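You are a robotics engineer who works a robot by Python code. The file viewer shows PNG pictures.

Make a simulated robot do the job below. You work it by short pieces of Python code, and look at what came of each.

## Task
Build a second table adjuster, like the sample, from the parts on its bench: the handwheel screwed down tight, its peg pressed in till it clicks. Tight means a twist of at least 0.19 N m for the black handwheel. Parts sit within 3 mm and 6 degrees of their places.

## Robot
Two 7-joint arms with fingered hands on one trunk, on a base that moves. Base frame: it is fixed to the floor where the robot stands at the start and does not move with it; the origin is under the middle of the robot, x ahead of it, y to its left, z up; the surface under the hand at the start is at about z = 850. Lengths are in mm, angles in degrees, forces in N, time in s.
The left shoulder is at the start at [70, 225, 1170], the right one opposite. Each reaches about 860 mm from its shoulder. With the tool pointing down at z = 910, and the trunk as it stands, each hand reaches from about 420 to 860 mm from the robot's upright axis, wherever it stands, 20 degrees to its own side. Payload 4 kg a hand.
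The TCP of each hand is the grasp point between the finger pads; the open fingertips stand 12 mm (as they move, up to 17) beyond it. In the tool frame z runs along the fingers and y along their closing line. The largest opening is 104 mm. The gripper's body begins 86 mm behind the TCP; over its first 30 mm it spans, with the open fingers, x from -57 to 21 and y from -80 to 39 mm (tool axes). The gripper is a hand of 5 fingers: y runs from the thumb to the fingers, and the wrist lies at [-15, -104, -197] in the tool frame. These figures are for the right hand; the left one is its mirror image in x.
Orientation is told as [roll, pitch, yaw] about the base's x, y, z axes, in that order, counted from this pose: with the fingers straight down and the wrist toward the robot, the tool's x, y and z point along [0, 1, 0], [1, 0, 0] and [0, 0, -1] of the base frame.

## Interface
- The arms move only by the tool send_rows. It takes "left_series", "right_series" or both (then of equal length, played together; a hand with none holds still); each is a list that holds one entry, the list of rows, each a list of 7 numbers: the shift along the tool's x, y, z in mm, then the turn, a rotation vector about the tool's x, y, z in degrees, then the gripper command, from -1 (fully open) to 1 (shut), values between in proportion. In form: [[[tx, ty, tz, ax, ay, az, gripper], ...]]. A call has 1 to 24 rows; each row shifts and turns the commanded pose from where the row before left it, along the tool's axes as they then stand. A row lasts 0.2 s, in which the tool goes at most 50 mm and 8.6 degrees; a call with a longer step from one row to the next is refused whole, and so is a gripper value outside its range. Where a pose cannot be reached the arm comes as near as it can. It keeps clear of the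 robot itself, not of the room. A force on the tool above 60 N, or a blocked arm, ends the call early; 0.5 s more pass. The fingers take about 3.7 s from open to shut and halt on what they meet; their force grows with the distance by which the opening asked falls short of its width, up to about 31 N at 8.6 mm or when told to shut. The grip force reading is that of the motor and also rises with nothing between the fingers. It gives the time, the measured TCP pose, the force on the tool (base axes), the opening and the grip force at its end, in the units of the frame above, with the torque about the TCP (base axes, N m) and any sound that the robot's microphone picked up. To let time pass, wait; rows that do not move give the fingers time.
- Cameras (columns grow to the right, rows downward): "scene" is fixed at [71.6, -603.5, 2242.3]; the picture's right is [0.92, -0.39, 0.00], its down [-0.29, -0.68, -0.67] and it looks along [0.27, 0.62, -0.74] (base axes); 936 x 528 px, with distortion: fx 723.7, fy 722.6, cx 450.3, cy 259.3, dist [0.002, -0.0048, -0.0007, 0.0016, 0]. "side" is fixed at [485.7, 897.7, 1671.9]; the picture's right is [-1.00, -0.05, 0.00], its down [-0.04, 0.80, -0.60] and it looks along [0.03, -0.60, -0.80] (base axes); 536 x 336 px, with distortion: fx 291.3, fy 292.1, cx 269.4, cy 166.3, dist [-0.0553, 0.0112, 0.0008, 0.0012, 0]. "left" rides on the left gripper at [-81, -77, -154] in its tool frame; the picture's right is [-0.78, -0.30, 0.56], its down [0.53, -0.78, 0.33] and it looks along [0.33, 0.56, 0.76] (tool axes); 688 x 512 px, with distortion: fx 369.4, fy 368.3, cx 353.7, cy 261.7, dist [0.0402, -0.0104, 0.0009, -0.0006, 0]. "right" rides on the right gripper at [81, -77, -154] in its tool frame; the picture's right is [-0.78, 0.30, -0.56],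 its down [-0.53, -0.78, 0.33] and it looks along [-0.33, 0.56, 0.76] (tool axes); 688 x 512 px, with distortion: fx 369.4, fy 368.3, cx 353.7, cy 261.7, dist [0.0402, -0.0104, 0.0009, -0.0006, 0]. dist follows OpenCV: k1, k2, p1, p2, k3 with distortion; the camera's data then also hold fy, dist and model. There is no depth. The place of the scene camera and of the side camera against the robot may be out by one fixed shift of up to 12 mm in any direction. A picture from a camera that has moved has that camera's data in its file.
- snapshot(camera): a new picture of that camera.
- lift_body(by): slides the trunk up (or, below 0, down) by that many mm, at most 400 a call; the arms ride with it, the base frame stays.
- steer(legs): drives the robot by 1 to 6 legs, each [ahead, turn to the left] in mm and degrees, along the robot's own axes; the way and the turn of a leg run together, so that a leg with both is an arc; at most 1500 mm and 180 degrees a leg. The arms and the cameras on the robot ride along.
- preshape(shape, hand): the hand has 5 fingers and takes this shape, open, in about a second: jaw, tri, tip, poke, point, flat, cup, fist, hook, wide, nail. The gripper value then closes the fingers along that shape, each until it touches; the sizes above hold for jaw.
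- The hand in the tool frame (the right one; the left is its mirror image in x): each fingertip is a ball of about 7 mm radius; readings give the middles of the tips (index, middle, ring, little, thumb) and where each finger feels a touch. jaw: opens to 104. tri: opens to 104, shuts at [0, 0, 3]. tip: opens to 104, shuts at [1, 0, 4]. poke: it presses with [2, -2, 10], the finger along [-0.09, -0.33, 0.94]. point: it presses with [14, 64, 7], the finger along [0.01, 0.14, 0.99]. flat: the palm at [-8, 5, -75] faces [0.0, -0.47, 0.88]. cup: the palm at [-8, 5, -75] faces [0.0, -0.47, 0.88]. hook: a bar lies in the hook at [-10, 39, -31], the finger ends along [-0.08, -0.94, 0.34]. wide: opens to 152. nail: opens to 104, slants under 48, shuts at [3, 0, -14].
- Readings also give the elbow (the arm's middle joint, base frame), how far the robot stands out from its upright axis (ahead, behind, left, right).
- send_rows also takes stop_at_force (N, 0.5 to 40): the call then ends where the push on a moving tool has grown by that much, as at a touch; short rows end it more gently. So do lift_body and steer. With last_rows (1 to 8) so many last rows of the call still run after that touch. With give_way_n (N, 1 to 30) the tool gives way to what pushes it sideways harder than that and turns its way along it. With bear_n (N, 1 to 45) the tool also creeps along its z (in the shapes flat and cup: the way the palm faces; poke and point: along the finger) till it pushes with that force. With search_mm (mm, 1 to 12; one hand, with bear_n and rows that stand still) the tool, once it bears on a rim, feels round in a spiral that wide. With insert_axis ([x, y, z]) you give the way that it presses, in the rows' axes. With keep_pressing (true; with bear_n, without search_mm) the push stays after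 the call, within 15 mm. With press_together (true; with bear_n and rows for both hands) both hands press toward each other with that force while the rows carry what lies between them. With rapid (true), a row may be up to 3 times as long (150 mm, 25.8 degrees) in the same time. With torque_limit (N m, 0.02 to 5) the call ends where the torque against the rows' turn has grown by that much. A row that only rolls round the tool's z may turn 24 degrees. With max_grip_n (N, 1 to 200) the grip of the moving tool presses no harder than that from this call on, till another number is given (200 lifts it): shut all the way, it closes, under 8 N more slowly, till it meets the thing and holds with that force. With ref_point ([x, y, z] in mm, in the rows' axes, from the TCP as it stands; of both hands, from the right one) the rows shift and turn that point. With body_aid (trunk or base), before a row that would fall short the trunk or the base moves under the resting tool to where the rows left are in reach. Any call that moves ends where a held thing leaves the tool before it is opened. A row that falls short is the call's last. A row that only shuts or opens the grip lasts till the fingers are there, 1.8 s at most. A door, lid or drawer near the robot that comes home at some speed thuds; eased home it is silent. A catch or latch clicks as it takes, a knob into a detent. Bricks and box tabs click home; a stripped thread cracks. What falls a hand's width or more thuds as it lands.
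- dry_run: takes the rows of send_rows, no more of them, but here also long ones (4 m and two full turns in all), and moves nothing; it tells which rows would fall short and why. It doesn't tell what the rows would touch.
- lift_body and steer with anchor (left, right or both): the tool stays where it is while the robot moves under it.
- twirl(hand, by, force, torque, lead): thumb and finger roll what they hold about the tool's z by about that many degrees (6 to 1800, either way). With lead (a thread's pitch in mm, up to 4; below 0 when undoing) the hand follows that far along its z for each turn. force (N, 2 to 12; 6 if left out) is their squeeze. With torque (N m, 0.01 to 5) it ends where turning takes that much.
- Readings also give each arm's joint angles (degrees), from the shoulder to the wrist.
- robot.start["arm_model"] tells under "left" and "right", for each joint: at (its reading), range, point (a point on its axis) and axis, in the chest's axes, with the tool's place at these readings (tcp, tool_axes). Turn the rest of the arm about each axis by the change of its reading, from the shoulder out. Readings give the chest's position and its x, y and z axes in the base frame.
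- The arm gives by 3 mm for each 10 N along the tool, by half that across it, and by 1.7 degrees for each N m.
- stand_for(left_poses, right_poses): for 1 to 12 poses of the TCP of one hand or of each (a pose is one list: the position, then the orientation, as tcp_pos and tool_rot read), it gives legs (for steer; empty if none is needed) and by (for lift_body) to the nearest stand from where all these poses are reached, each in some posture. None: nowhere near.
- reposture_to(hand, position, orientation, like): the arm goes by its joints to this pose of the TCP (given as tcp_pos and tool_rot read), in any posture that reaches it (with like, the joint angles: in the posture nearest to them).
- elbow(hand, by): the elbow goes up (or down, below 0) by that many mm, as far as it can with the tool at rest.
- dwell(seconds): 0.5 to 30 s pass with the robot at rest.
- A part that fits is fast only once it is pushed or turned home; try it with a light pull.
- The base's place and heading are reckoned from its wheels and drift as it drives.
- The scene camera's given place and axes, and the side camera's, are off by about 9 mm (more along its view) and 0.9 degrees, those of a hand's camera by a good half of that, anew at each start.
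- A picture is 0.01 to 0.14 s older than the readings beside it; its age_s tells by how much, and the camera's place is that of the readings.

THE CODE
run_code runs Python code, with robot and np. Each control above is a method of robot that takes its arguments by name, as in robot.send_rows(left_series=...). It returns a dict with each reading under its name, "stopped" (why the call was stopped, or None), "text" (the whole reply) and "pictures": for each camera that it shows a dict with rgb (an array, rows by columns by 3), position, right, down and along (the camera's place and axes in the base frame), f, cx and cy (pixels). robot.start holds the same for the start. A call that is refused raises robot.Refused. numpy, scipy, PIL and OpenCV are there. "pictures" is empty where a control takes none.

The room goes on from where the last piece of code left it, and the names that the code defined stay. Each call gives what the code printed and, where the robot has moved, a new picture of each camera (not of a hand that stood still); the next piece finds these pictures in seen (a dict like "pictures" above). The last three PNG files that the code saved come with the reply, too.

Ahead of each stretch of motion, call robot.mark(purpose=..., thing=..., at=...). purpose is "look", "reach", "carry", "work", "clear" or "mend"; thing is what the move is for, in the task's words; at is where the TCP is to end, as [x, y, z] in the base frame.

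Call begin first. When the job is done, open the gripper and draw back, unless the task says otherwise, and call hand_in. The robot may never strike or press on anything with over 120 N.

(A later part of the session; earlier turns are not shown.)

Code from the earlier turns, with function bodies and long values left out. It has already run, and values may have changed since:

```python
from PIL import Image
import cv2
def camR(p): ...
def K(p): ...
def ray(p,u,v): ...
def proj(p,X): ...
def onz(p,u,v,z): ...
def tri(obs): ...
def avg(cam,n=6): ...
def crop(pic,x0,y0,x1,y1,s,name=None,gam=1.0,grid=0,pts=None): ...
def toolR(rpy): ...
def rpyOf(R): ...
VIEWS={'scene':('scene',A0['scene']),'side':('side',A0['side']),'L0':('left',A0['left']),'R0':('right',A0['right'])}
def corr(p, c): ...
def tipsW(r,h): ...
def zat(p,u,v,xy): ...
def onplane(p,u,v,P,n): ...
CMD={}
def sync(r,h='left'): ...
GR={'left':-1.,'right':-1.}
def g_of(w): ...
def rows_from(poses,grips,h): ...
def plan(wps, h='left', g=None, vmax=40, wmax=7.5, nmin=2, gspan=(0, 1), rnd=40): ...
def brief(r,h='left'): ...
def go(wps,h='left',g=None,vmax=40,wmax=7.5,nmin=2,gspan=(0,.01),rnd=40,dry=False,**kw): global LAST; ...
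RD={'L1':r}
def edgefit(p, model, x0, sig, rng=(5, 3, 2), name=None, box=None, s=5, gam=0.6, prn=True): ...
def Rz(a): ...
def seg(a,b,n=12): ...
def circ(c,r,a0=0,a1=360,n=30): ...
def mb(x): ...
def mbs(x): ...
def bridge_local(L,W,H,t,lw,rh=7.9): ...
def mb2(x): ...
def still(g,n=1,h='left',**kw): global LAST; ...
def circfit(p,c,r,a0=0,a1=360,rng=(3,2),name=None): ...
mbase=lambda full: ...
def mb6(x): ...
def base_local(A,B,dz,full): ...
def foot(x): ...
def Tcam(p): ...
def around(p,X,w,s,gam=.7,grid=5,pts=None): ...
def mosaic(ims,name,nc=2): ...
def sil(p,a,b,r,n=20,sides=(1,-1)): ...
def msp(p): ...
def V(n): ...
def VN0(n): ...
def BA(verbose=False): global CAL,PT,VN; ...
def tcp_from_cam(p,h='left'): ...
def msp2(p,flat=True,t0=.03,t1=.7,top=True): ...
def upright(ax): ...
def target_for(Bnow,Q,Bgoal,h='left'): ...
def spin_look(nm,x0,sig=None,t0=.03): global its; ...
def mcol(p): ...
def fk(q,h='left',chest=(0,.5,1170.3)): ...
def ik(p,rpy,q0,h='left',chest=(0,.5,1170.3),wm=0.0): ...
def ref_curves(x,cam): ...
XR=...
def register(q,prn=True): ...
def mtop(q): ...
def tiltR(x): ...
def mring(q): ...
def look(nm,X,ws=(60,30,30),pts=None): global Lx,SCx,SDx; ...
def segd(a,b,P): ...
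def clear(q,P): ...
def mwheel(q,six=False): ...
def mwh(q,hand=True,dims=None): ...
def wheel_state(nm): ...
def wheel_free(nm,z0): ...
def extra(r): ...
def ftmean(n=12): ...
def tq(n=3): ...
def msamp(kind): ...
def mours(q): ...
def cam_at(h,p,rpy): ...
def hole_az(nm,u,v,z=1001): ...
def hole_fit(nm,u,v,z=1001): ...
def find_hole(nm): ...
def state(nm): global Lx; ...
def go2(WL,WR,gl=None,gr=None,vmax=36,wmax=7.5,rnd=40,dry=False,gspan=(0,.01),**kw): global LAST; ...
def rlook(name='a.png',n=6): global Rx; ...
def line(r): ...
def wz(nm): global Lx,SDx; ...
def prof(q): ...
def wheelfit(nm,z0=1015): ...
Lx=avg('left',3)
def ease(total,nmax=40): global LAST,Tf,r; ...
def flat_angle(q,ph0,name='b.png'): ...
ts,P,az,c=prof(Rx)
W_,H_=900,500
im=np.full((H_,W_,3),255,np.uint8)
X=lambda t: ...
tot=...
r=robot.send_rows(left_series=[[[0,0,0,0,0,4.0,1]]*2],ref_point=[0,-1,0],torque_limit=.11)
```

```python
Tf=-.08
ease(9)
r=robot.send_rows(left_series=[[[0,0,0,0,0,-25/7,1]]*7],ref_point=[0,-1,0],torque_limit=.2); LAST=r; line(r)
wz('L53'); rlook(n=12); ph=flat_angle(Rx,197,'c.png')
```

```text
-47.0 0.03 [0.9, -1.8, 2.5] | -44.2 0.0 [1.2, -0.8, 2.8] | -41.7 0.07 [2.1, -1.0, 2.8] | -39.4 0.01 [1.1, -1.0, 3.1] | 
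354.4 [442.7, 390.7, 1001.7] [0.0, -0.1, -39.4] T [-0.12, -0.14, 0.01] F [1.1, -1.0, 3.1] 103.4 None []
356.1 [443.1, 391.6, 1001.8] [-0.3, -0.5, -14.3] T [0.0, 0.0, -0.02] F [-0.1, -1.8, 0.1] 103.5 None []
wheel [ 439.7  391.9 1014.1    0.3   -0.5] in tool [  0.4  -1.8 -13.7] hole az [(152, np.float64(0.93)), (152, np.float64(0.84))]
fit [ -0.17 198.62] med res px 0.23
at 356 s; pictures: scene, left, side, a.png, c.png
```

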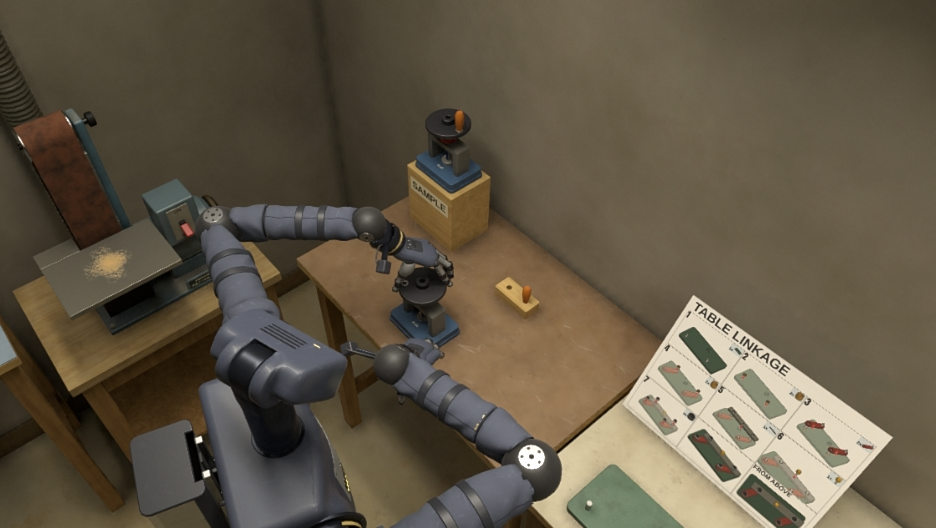

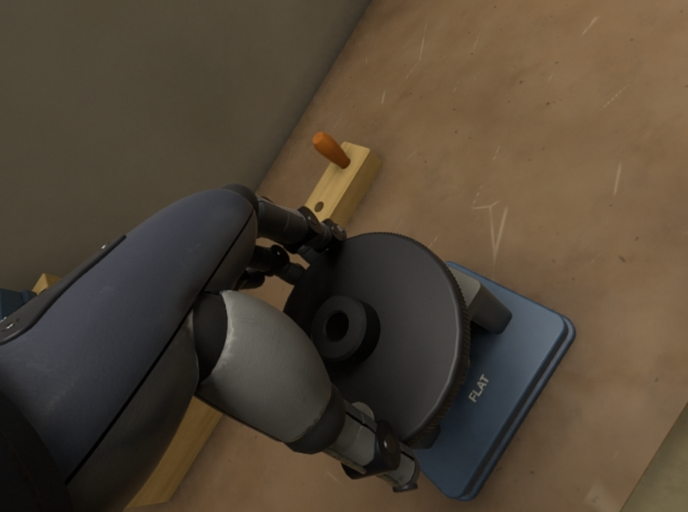

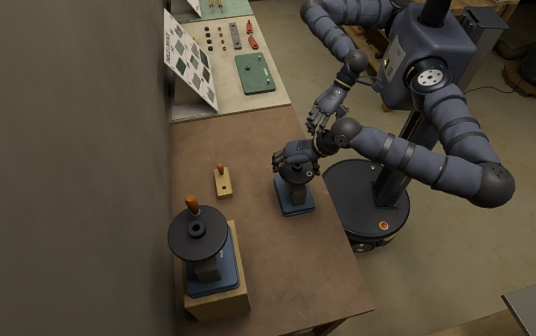

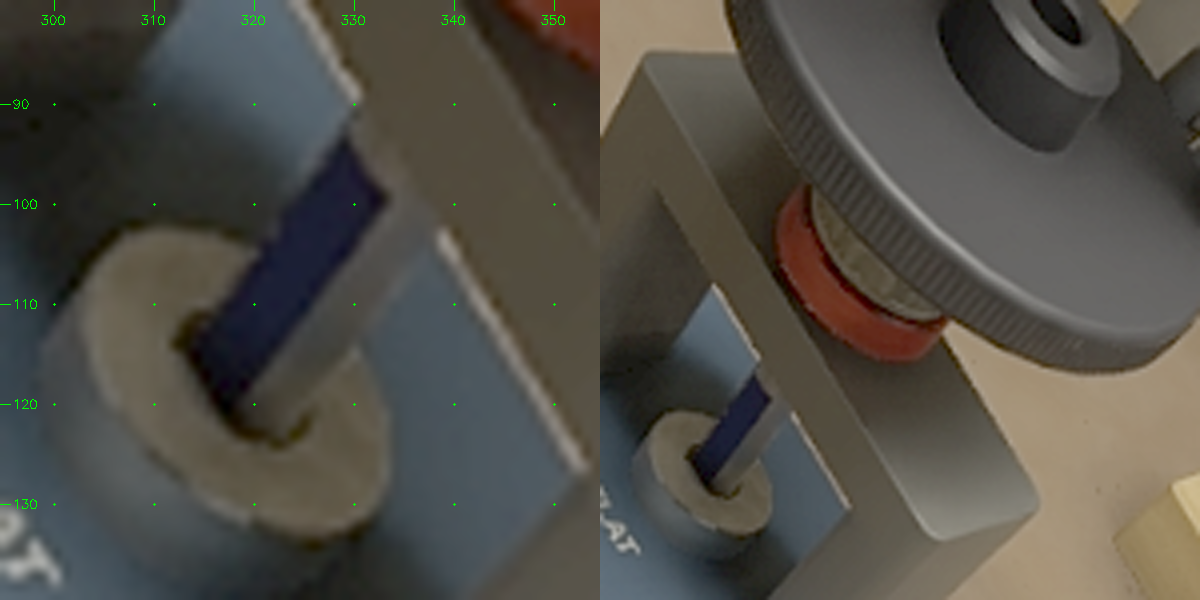

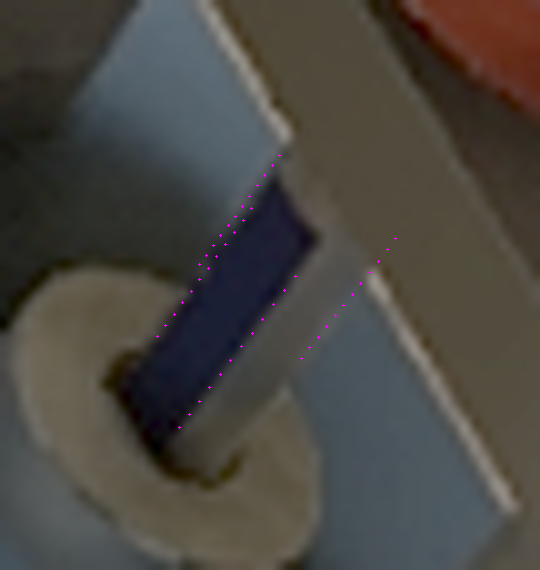

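```python
robot.mark(purpose='clear',thing='handwheel',at=[443,392,1050])
r=still(-.75); sync(r); sync(r,'right')
q=cam_at('right',(335,150,1075),(0,0,50)); print(proj(q,[[441,392,887],[404,411,1001],[404,411,1050]]))
p,R=CMD['left']
r=go2([((446,391,1050),(0,0,-12))],[((335,150,1075),(0,0,50))],vmax=30)
robot.mark(purpose='reach',thing='orange peg',at=[686,339.5,916])
r=robot.preshape(shape='tri',hand='left'); GR['left']=-1
W=[((600,360,1045),(0,0,-5)),((686.5,339.6,975),(0,0,0)),((686.5,339.6,942),(0,0,0))]
d=go(W+[((686.5,339.6,912),(0,0,0))],vmax=34,dry=True)
if 'every row' in d['text']:
    r=go(W,g=g_of(44),vmax=34); print(r['left_elbow'])
    look('L54',PT['peg']-[0,0,20],ws=(50,25,25),pts=np.vstack([circ(PT['peg'],7.5),circ(PT['peg']-[0,0,13],10.5)]))
    Rx=corr(avg('right',8),CAL['right']); mosaic([around(Rx,[441,392,897],30,10,gam=.5,grid=10),around(Rx,[425,400,985],75,4,gam=.5,grid=0)],'b.png')
```

```text
{'stopped': None, 'clock': 357.6, 'tcp_pos': [443.3, 392.1, 1001.3], 'tool_rot': [-0.2, -0.5, -14.4], 'force': [0.7, -0.3, 0.4], 'mean force': [0.38, -0.23, 0.09], 'ft_torque': [0.01, 0.01, 0.0], 'opening': 133.9, 'gripper_force': 0.0, 'shape': 'wide', 'fingertips': [[-5.6, 72.7, -7.0], [10.9, 73.4, -4.5], [28.1, 74.4, -9.6], [43.0, 69.7, -27.8], [0.3, -74.7, -6.5]], 'joint angles': [59.8, 96.6, -56.2, 122.2, 85.7, -54.9, 15.2]}
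[[280.06 146.96]
 [289.03  53.06]
 [314.63   6.51]]
{'stopped': None, 'clock': 359.8, 'tcp_pos': [445.0, 391.4, 1050.6], 'tool_rot': [0.1, 0.5, -12.1], 'force': [0.4, 0.1, -0.3], 'ft_torque': [-0.04, -0.01, -0.02], 'opening': 133.2, 'gripper_force': 0.1, 'shape': 'wide', 'fingertips': [[-5.6, 72.7, -7.0], [10.9, 73.4, -4.5], [28.1, 74.4, -9.6], [43.0, 69.7, -27.8], [0.3, -74.7, -6.5]], 'joint angles': [63.7, 93.0, -49.1, 120.5, 87.9, -66.9, 18.0]}
12 every row is in reach
left fingertips at the last pose, as now bent (base frame): [[744.0, 332.0, 907.0], [744.0, 350.0, 906.0], [678.0, 367.0, 964.0], [677.0, 378.0, 970.0], [625.0, 340.0, 910.0]]
{'stopped': None, 'clock': 363.4, 'tcp_pos': [685.2, 340.8, 939.4], 'tool_rot': [0.1, 0.4, 0.0], 'force': [0.5, -0.8, -0.2], 'ft_torque': [-0.02, 0.03, 0.02], 'opening': 42.9, 'gripper_force': 0.0, 'shape': 'tri', 'fingertips': [[-8.3, 29.0, 3.6], [8.5, 29.5, 3.7], [25.0, -6.6, -54.7], [36.7, -8.8, -62.8], [0.2, -29.6, 2.2]], 'joint angles': [67.3, 47.1, -57.3, 76.0, 56.4, -67.1, 24.2]}
[293.0, 456.1, 1084.1]
[686.99 341.65 938.52]
at 363 s; pictures: scene, right, left, side, a.png, b.png
```

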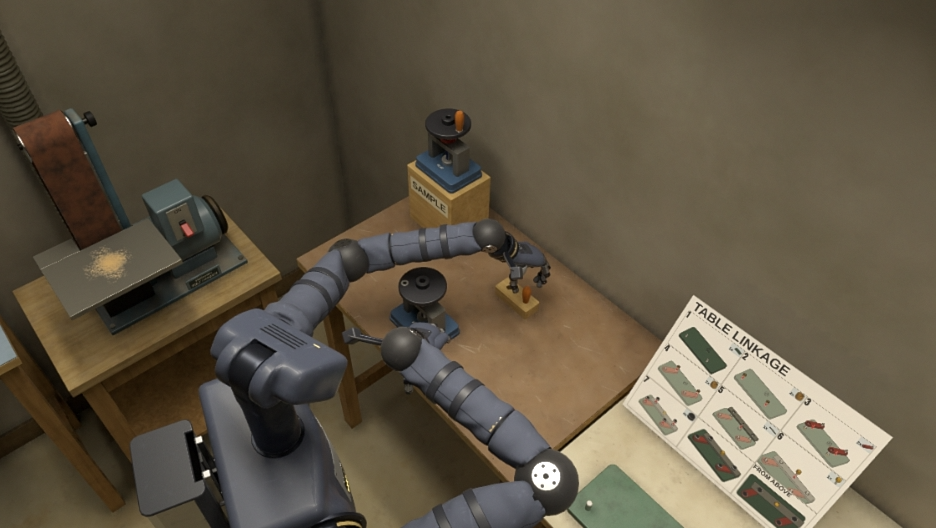

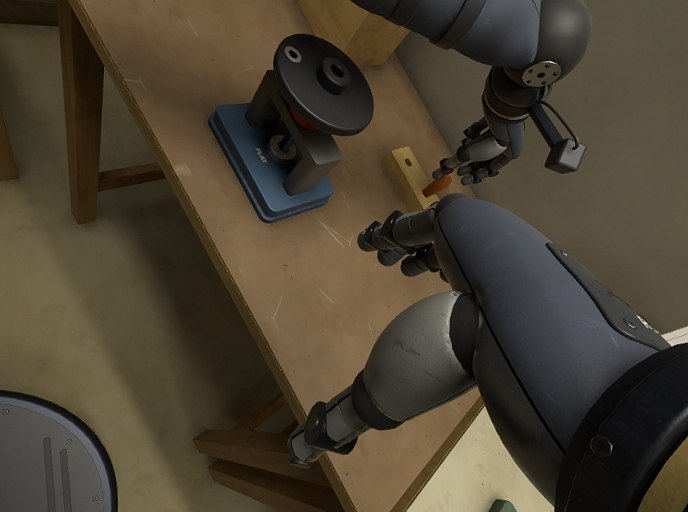

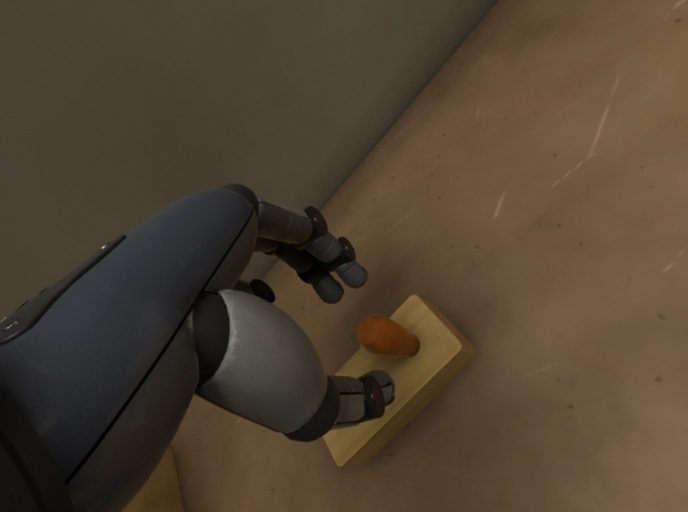

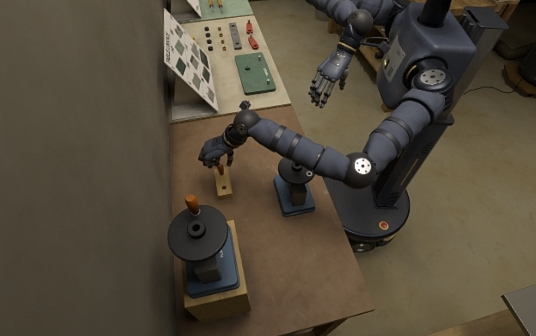

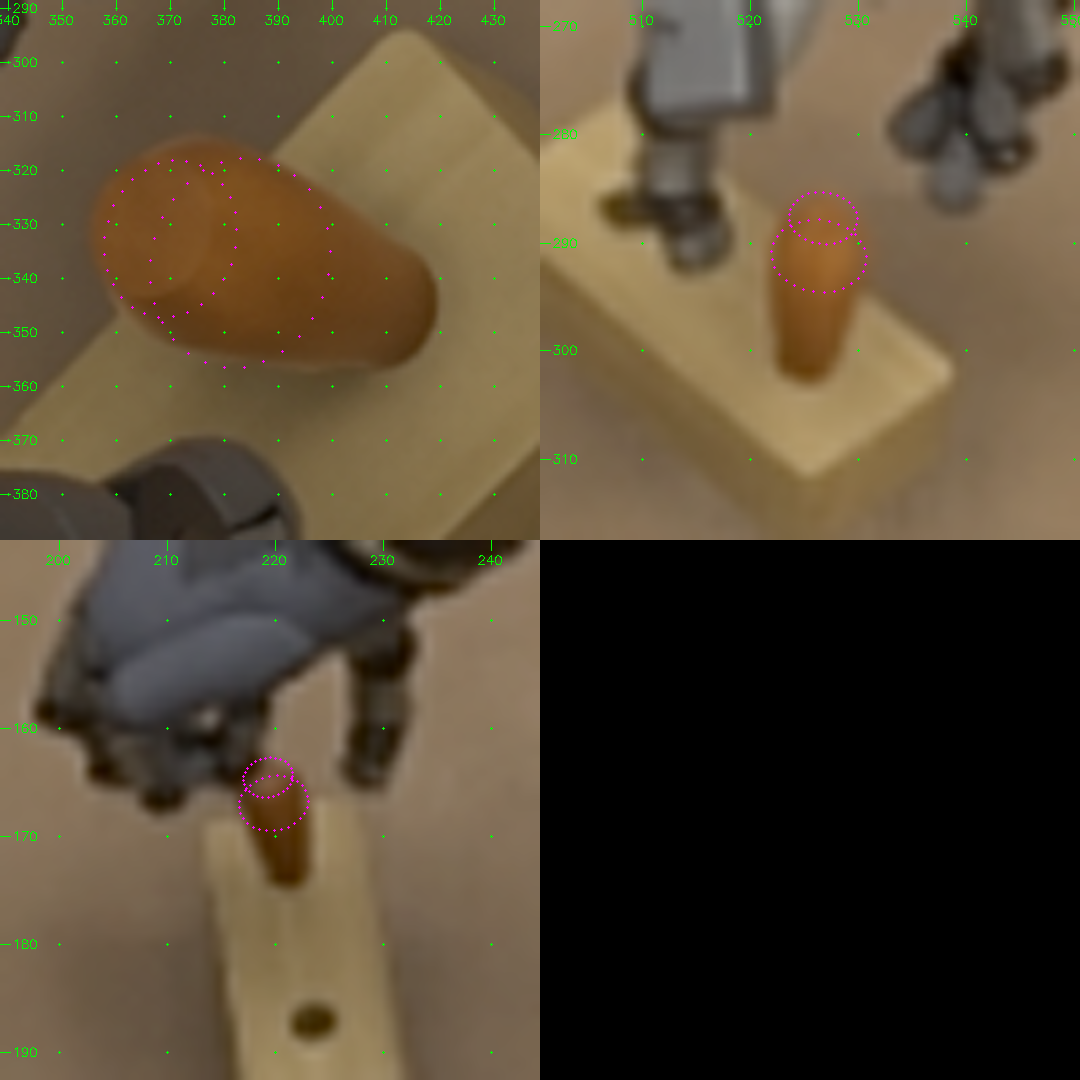

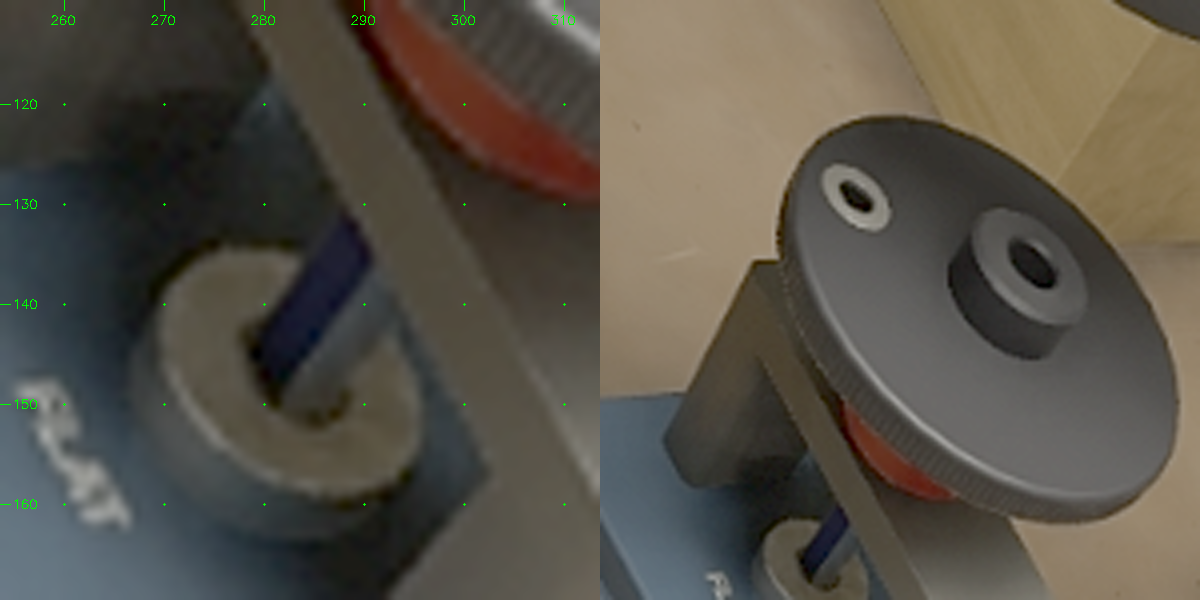

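```python
from scipy.interpolate import PchipInterpolator
SS=np.array([0,4,12,25,38,50.])
def peg_curves(q,top,Rm,rs,Lh=50,srange=(1,49),bottom=True,topc=True,sides=(1,-1)):
    f=PchipInterpolator(SS*Lh/50,rs); s=np.linspace(srange[0],srange[1]*Lh/50,22); rr=f(s); dr=f(s,1)
    C=Rm.T@(q['position']-top); az=np.arctan2(C[1],C[0]); rho=np.hypot(C[0],C[1])
    dth=np.arccos(np.clip((rr-dr*(C[2]+s))/rho,-1,1))
    cs=[np.c_[rr*np.cos(az+k*dth),rr*np.sin(az+k*dth),-s] for k in sides]; az=np.degrees(az)
    if topc: cs.append(circ((0,0,0),rs[0],az+130,az+230,10))
    if bottom: cs.append(circ((0,0,-Lh),rs[-1],az-65,az+65,14))
    return [c@Rm.T+top for c in cs]
vs=[V(k) for k in('L54','L7','L8','L4','L11','L20')]
def mk(q,i): return lambda x:peg_curves(q,x[:3]+x[10+3*i:13+3*i],np.eye(3),x[3:9],x[9])
x0=np.r_[686.5,340.5,926.5,7,9,10,9.6,8.3,6.8,50,np.zeros(18)]; x0[10:12]=[1.5,.3]
xp=edgefit([(q,mk(q,i)) for i,q in enumerate(vs)],None,x0,np.r_[2,2,2,[1]*6,2,[.9]*18],rng=(4,2.5,1.5),name='a.png')
PRS,PL=xp[3:9],xp[9]
tc,Rt=tcp_from_cam(Lx); dpeg=xp[:3]+xp[10:13]-tc; print(dpeg)
def reg_right(q):
    def m(x):
        cx,cy,a,zb,A,B,zt,L,W=XR
        cs=[seg((-A,-B+12,zb),(-A,B-12,zb),30),seg((-A+12,-B,zb),(A-12,-B,zb),16),seg((-A+12,B,zb),(-25,B,zb),8),seg((-W,-L+5,zt),(-W,L-5,zt),30),seg((-W+5,-L,zt),(W-5,-L,zt),12)]
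        return [c@Rz(a).T+[cx,cy,0]+x for c in cs]
    d=edgefit(q,m,[0,0,0],[2,2,2],rng=(4,2,1.5)); q=dict(q); q['position']=q['position']-d; return q
Rr=reg_right(Rx); scr=dict(SCx); scr['position']=SCx['position']-[-.39,-.53,.21]; sdr=dict(SDx); sdr['position']=SDx['position']-[-.75,.12,.2]
HOLE=edgefit([(q,lambda x:[circ(x[:3],x[3],n=30)]) for q in(Rr,scr,sdr)],None,[404.5,411.5,1001,8.7],[3,3,2,.5],rng=(3,2,1.5),name='b.png')
```

```text
fit [685.9  339.49 926.84   7.16   8.65  10.25   9.55   7.94   7.03  48.83   1.7    0.91   0.01  -0.98  -0.95   3.2    0.11  -0.43   1.18  -0.31  -0.03
   0.01   0.18  -0.19  -0.52   0.14   1.19  -0.24] med res px 0.11
[  0.61  -1.25 -11.68]
fit [ 0.27 -5.27  3.63] med res px 0.2
fit [ 404.91  412.44 1000.75    8.64] med res px 0.13
at 363 s; pictures: a.png, b.png
```

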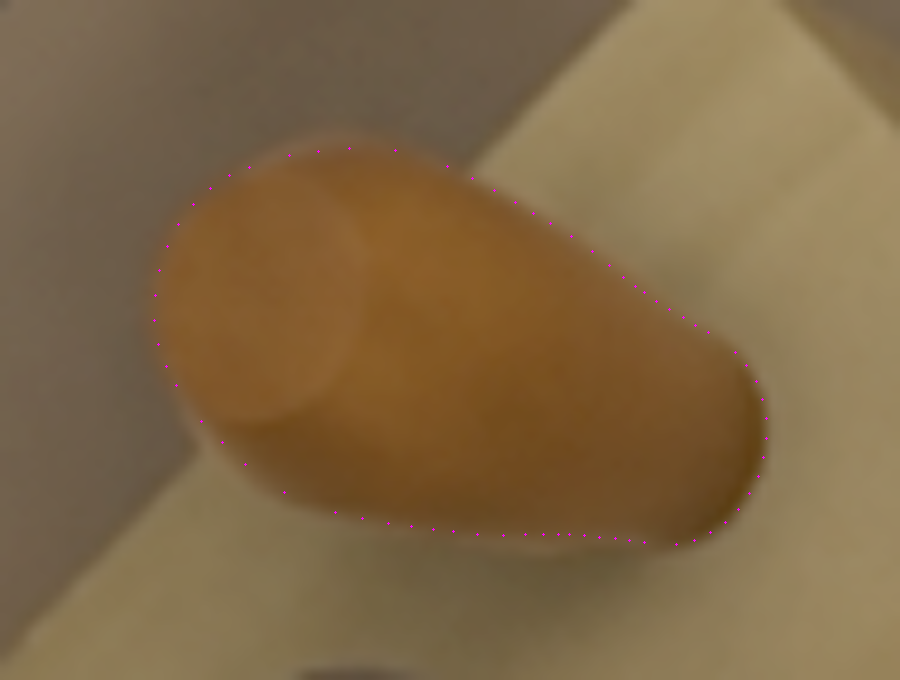

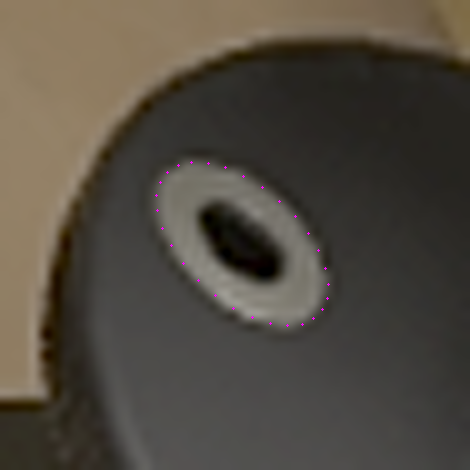

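```python
p=CMD['left'][0]+[dpeg[0]+.2,dpeg[1],dpeg[2]-10.5]
r=go([(p,(0,0,0))],g=g_of(32),vmax=12)
r=still(1,max_grip_n=12)
Lx=avg('left',3); VIEWS['L55']=('left',Lx)
if r['left_opening']>8 and not r['stopped']:
    robot.mark(purpose='carry',thing='orange peg',at=[405,412.4,1040])
    W=[((p[0],p[1],1010),(0,0,0)),((600,362,1095),(0,0,-4)),((405.5,412,1088),(0,0,-15))]
    d=go(W,vmax=34,dry=True)
    if 'every row' in d['text']:
        r=go(W,vmax=34,rnd=50)
        look('L56',[405,412,1050],ws=(70,30,30),pts=circ(HOLE[:3],8.64))
        Rx=corr(avg('right',6),CAL['right']); crop(Rx,260,0,360,90,9,'b.png',.6,10)
```

```text
{'stopped': None, 'clock': 364.6, 'tcp_pos': [686.7, 340.4, 918.5], 'tool_rot': [0.1, 0.3, 0.0], 'force': [0.6, 0.1, 0.0], 'ft_torque': [-0.01, 0.0, 0.0], 'opening': 29.7, 'gripper_force': 0.0, 'shape': 'tri', 'fingertips': [[-9.2, 23.3, 4.0], [9.1, 21.8, 4.1], [24.9, -7.3, -55.7], [35.9, -8.8, -61.8], [0.0, -21.6, 2.9]], 'joint angles': [65.9, 47.1, -59.2, 75.5, 56.0, -64.0, 25.1]}
{'stopped': None, 'clock': 366.1, 'tcp_pos': [686.8, 340.4, 918.2], 'tool_rot': [0.1, 0.4, 0.0], 'force': [0.1, 0.3, 0.3], 'mean force': [0.07, -0.12, 0.29], 'ft_torque': [-0.01, -0.01, -0.01], 'opening': 13.6, 'gripper_force': 8.6, 'shape': 'tri', 'fingertips': [[-8.8, 11.8, 4.5], [7.8, 15.0, 4.0], [25.4, -7.7, -59.6], [36.5, -7.0, -66.4], [-0.1, -15.6, 3.4]], 'touch': [[-4.9, 8.5, 3.8], [5.7, 9.8, 4.5], None, None, [-0.6, -10.2, 3.0]], 'joint angles': [65.9, 47.1, -59.2, 75.4, 55.9, -64.0, 25.1]}
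14 every row is in reach
left fingertips at the last pose, as now bent (base frame): [[414.0, 400.0, 1084.0], [420.0, 416.0, 1084.0], [405.0, 437.0, 1149.0], [407.0, 448.0, 1155.0], [389.0, 416.0, 1085.0]]
{'stopped': None, 'clock': 369.4, 'tcp_pos': [403.6, 412.1, 1088.2], 'tool_rot': [0.0, 0.5, -14.8], 'force': [-0.8, -0.2, 0.1], 'ft_torque': [-0.01, 0.05, 0.0], 'opening': 13.0, 'gripper_force': 9.0, 'shape': 'tri', 'fingertips': [[-8.8, 11.8, 4.5], [9.0, 13.3, 3.5], [24.9, -4.2, -64.7], [37.5, -5.5, -71.2], [-0.5, -14.8, 2.9]], 'touch': [[-5.4, 7.7, 3.4], [6.6, 8.6, 3.6], None, None, [0.5, -10.1, 2.5]], 'joint angles': [69.1, 101.2, -48.6, 121.1, 99.1, -69.4, 8.8]}
[ 405.1  410.1 1087.4]
at 369 s; pictures: scene, left, side, a.png, b.png
```

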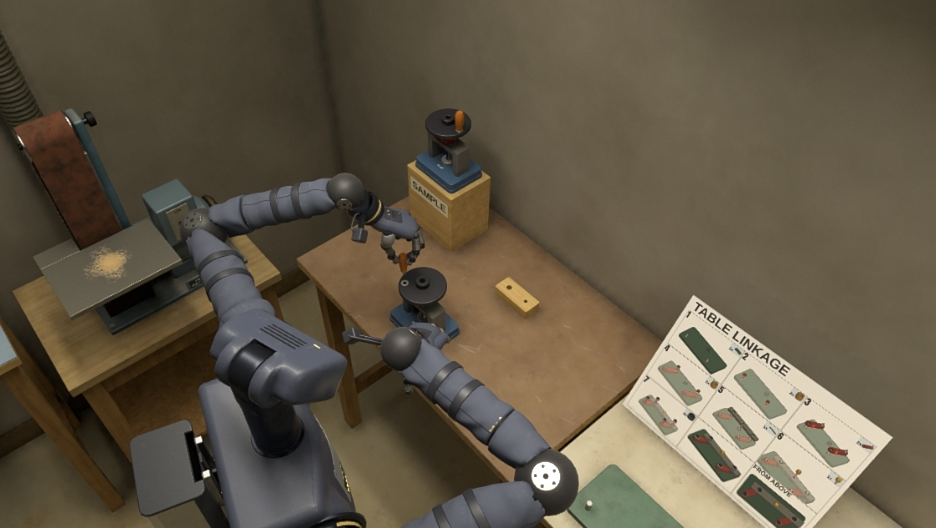

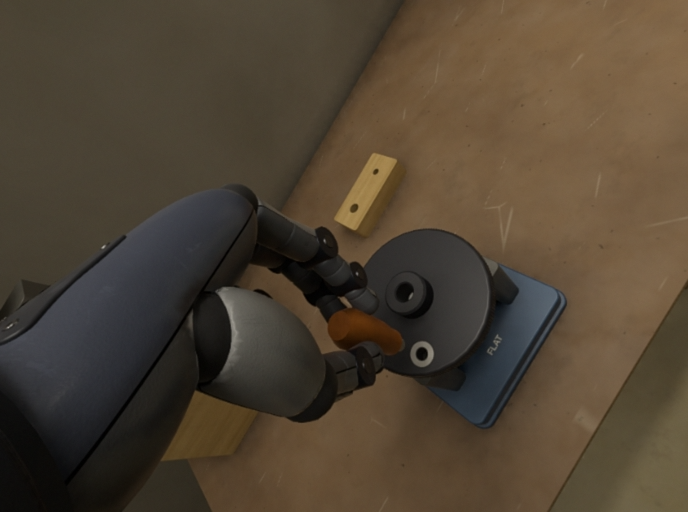

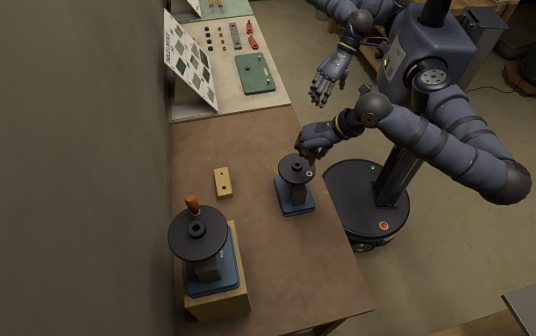

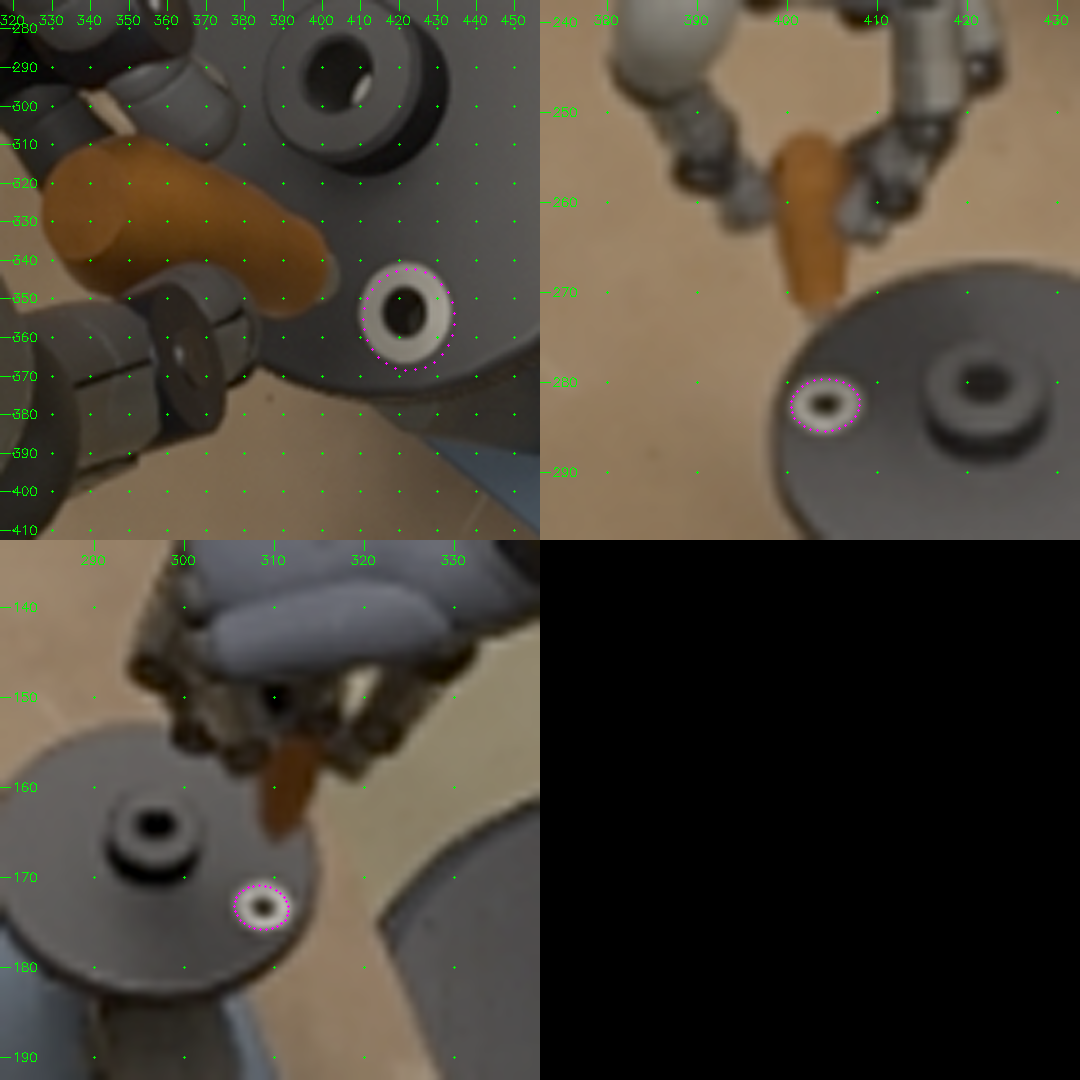

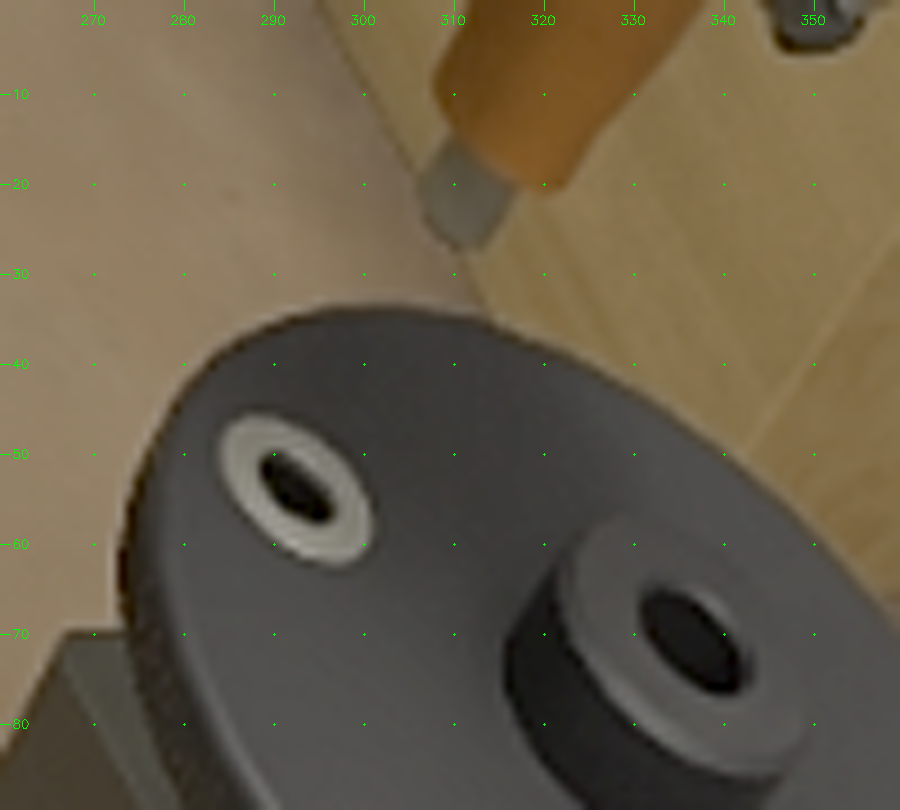

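```python
import inspect
Lx=avg('left',6); VIEWS['L57']=('left',Lx); RD['L57']=LAST
def getfixed():
    global SCx,SDx
    SCx=corr(avg('scene',8),CAL['scene']); SDx=corr(avg('side',8),CAL['side'])
    SCx['position']=SCx['position']-np.array([-.39,-.53,.21]); SDx['position']=SDx['position']-np.array([-.75,.12,.2])
getfixed()
Rx=reg_right(corr(avg('right',6),CAL['right']))
X=np.array([405,411,1060.])
mosaic([around(q,X,w,540/(2*w),grid=20) for q,w in zip((V('L57'),SCx,SDx),(90,45,45))]+[crop(Rx,200,0,380,180,3,None,.7,20)],'a.png')
Image.fromarray(Lx['rgb']).save('b.png')
print(tcp_from_cam(Lx))
```

```text
fit [ 0.31 -5.26  3.57] med res px 0.2
(array([ 405.1,  410.1, 1087.4]), array([[ 0.26,  0.97, -0.01],
       [ 0.97, -0.26,  0.  ],
       [ 0.  , -0.01, -1.  ]]))
at 369 s; pictures: a.png, b.png
```

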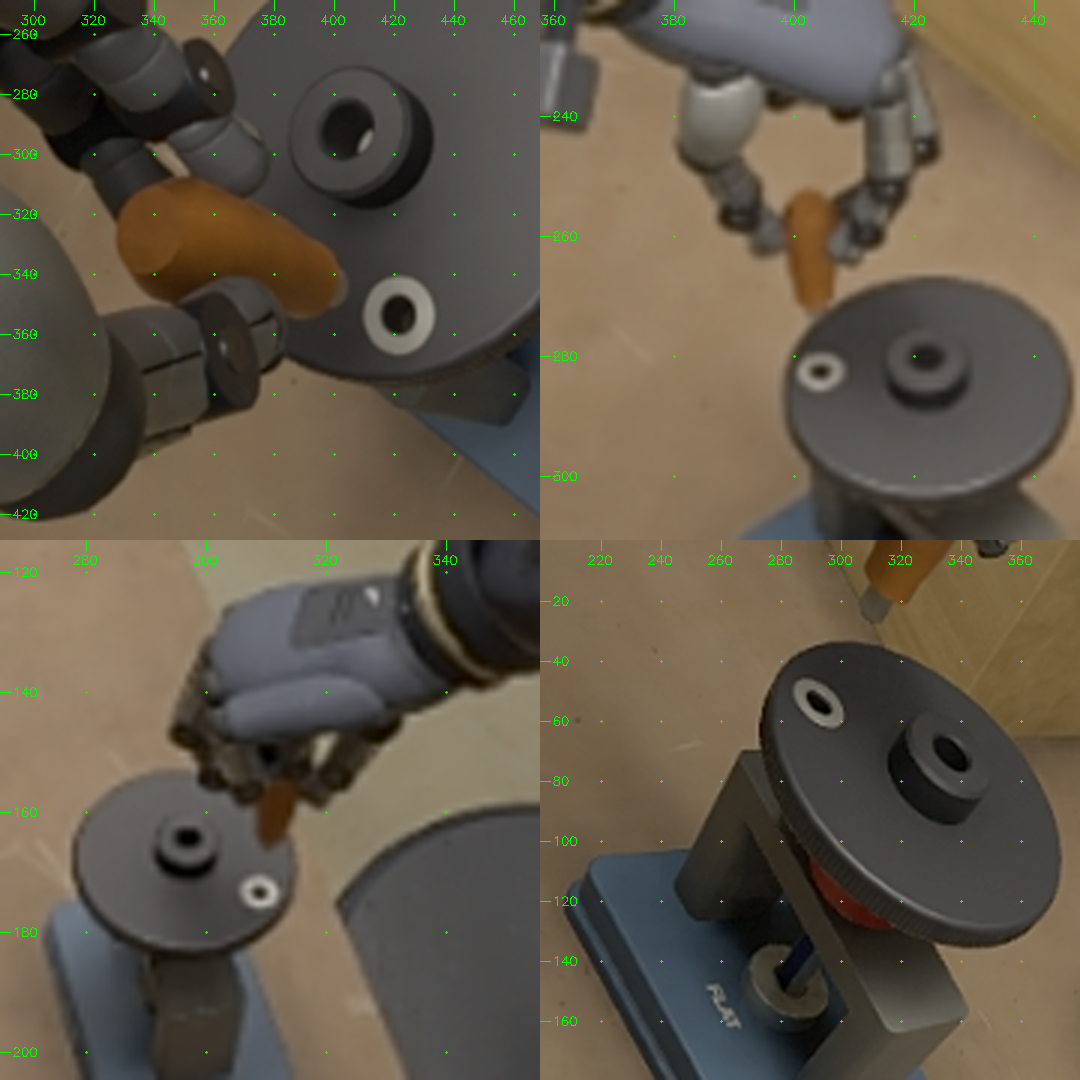

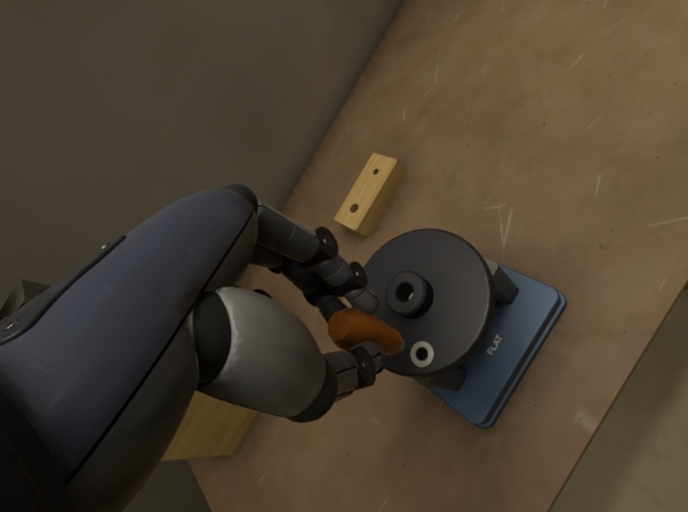

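```python
def reg_ring(q,prn=True):
    # shift camera perpendicular to its ray so that ring fits HOLE
    d=HOLE[:3]-q['position']; d/=np.linalg.norm(d); a=np.cross(d,[0,0,1]); a/=np.linalg.norm(a); b=np.cross(d,a)
    m=lambda x:[circ(HOLE[:3]+a*x[0]+b*x[1],HOLE[3]+x[2],0,350,36)]
    x=edgefit(q,m,[0,0,0],[3,3,.3],rng=(2,1.5,1.2),prn=prn)
    q=dict(q); q['position']=q['position']-(a*x[0]+b*x[1]); return q
Q=[reg_ring(q) for q in (V('L57'),SCx,SDx,Rx)]
def pm(q,**k): return (q,lambda x:peg_curves(q,x[:3],tiltR(x),PRS,PL,**k))
items=[pm(Q[0],srange=(1,49)),pm(Q[1],srange=(1,49)),pm(Q[2],srange=(20,49),topc=False),pm(Q[3],srange=(38,49),topc=False)]
xp=edgefit(items,None,[404,411,1097,0,0],[4,4,4,6,6],rng=(5,3,2,1.5))
ims=[]
for (q,m),w in zip(items,(54,27,27,27)):
    pts=np.vstack(m(xp)); ims.append(around(q,xp[:3]+tiltR(xp)@[0,0,-35 if q is not Q[3] else -60],w,540/(2*w),grid=20,pts=pts))
mosaic(ims,'a.png')
print('bottom',xp[:3]+tiltR(xp)@[0,0,-PL],'tip',xp[:3]+tiltR(xp)@[0,0,-PL-13])
```

```text
fit [ 0.93 -1.   -0.07] med res px 0.01
fit [ 0.43 -0.46  0.13] med res px 0.07
fit [-0.19 -0.39  0.35] med res px 0.04
fit [-0.15  0.01 -0.18] med res px 0.11
fit [ 406.32  412.76 1094.64   -2.4     2.83] med res px 0.18
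bottom [ 403.92  410.72 1045.92] tip [ 403.27  410.17 1032.94]
at 369 s; pictures: a.png
```

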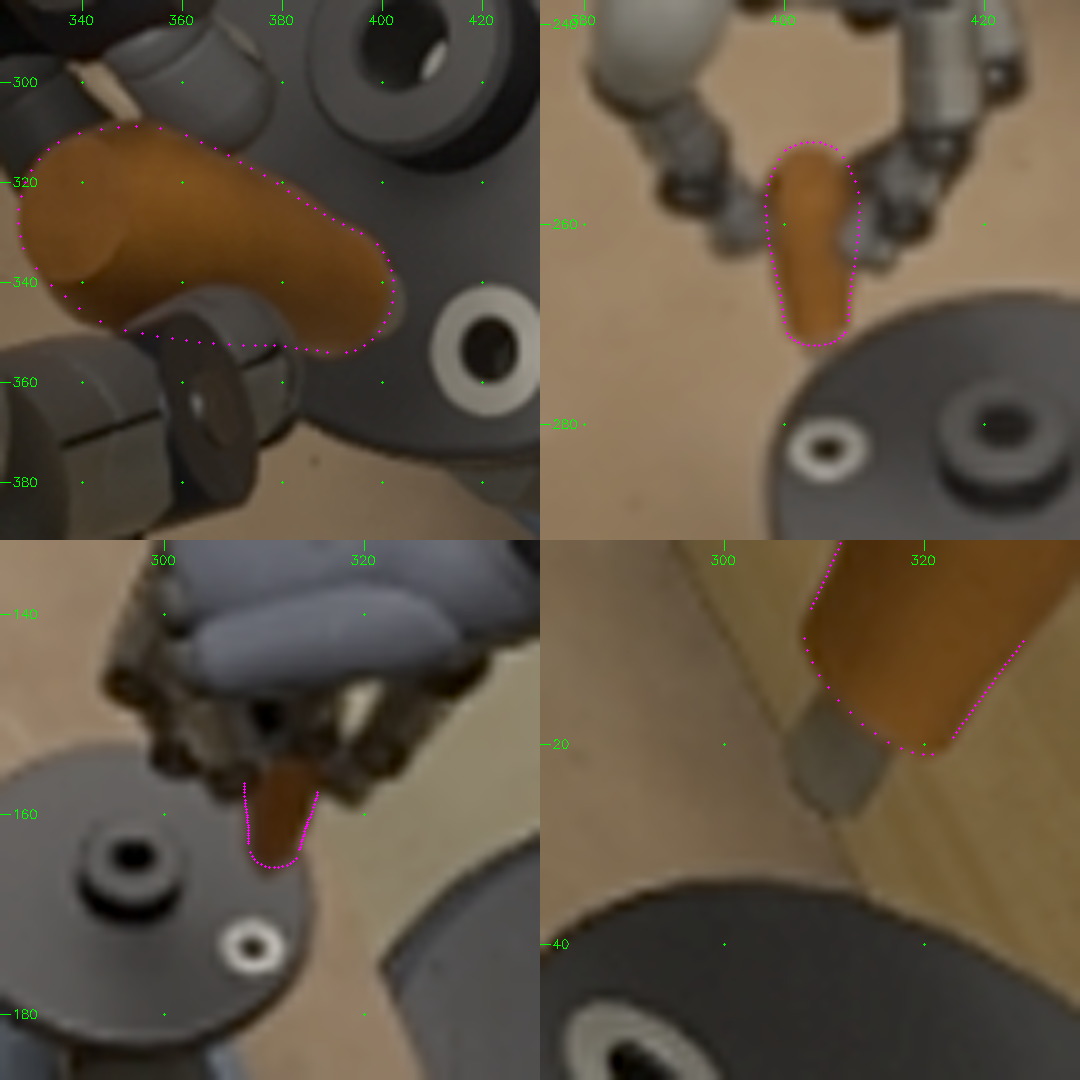

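```python
Rm=tiltR(xp); tip=xp[:3]+Rm@[0,0,-PL-13]
for L_ in (10,11,12,13,14): print(L_,proj(Q[3],xp[:3]+Rm@[0,0,-PL-L_]).round(1))
Qr=upright(Rm[:,2]); p,rpy=target_for(tip,Qr,[HOLE[0],HOLE[1],HOLE[2]+4]); print(p,rpy)
robot.mark(purpose='carry',thing='peg',at=[float(v) for v in p])
r=go([(p,rpy)],vmax=8,wmax=2)
def pegfit(nm,x0,name='a.png',side=True):
    global Q,Rx,Lx
    Lx=avg('left',6); VIEWS[nm]=('left',Lx); RD[nm]=LAST; getfixed(); Rx=reg_right(corr(avg('right',6),CAL['right']))
    Q=[V(nm),SCx,SDx,Rx]
    for i,o in enumerate(OFFS): Q[i]=dict(Q[i]); Q[i]['position']=Q[i]['position']+o
    items=[pm(Q[0],srange=(1,49)),pm(Q[1],srange=(1,49)),pm(Q[2],srange=(20,49),topc=False),pm(Q[3],srange=(22,49),topc=False)]
    x=edgefit(items,None,x0,[4,4,4,6,6],rng=(3,2,1.5))
    ims=[]
    for (q,m),w in zip(items,(54,27,27,36)):
        pts=np.vstack(m(x)+[circ(HOLE[:3],HOLE[3],0,350,24)]); ims.append(around(q,x[:3]+tiltR(x)@[0,0,-40 if q is not Q[3] else -50],w,540/(2*w),grid=20,pts=pts))
    mosaic(ims,name)
    print('bottom',x[:3]+tiltR(x)@[0,0,-PL],'tip',x[:3]+tiltR(x)@[0,0,-PL-13],'tcpcam',tcp_from_cam(Lx)[0]); return x
OFFS=[a['position']-b['position'] for a,b in zip(Q,(V('L57'),SCx,SDx,Rx))]
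xp2=pegfit('L58',[HOLE[0],HOLE[1],HOLE[2]+4+13+PL,0,0])
```

```text
10 [[309.3  23.9]]
11 [[308.8  24.9]]
12 [[308.2  25.9]]
13 [[307.6  26.9]]
14 [[307.   27.8]]
[ 404.41  411.96 1059.87] [  3.05  -2.11 -15.06]
{'stopped': None, 'clock': 371.0, 'tcp_pos': [403.9, 410.8, 1059.6], 'tool_rot': [3.4, -1.6, -14.9], 'force': [0.3, 0.6, 0.2], 'ft_torque': [0.01, 0.01, 0.0], 'opening': 13.0, 'gripper_force': 8.5, 'shape': 'tri', 'fingertips': [[-8.8, 11.8, 4.5], [9.0, 13.3, 3.5], [24.9, -4.2, -64.7], [37.5, -5.5, -71.2], [-0.5, -14.8, 2.9]], 'touch': [[-5.5, 8.0, 3.9], [6.5, 9.5, 3.7], None, None, [0.3, -9.5, 2.7]], 'joint angles': [67.2, 105.1, -53.5, 125.9, 93.9, -60.5, 9.5]}
fit [ 0.2  -5.26  3.59] med res px 0.2
fit [ 404.19  412.18 1067.24   -0.14   -0.34] med res px 0.18
bottom [ 404.48  412.07 1018.41] tip [ 404.56  412.04 1005.41] tcpcam [ 402.72  412.03 1058.28]
at 371 s; pictures: scene, left, side, a.png
```

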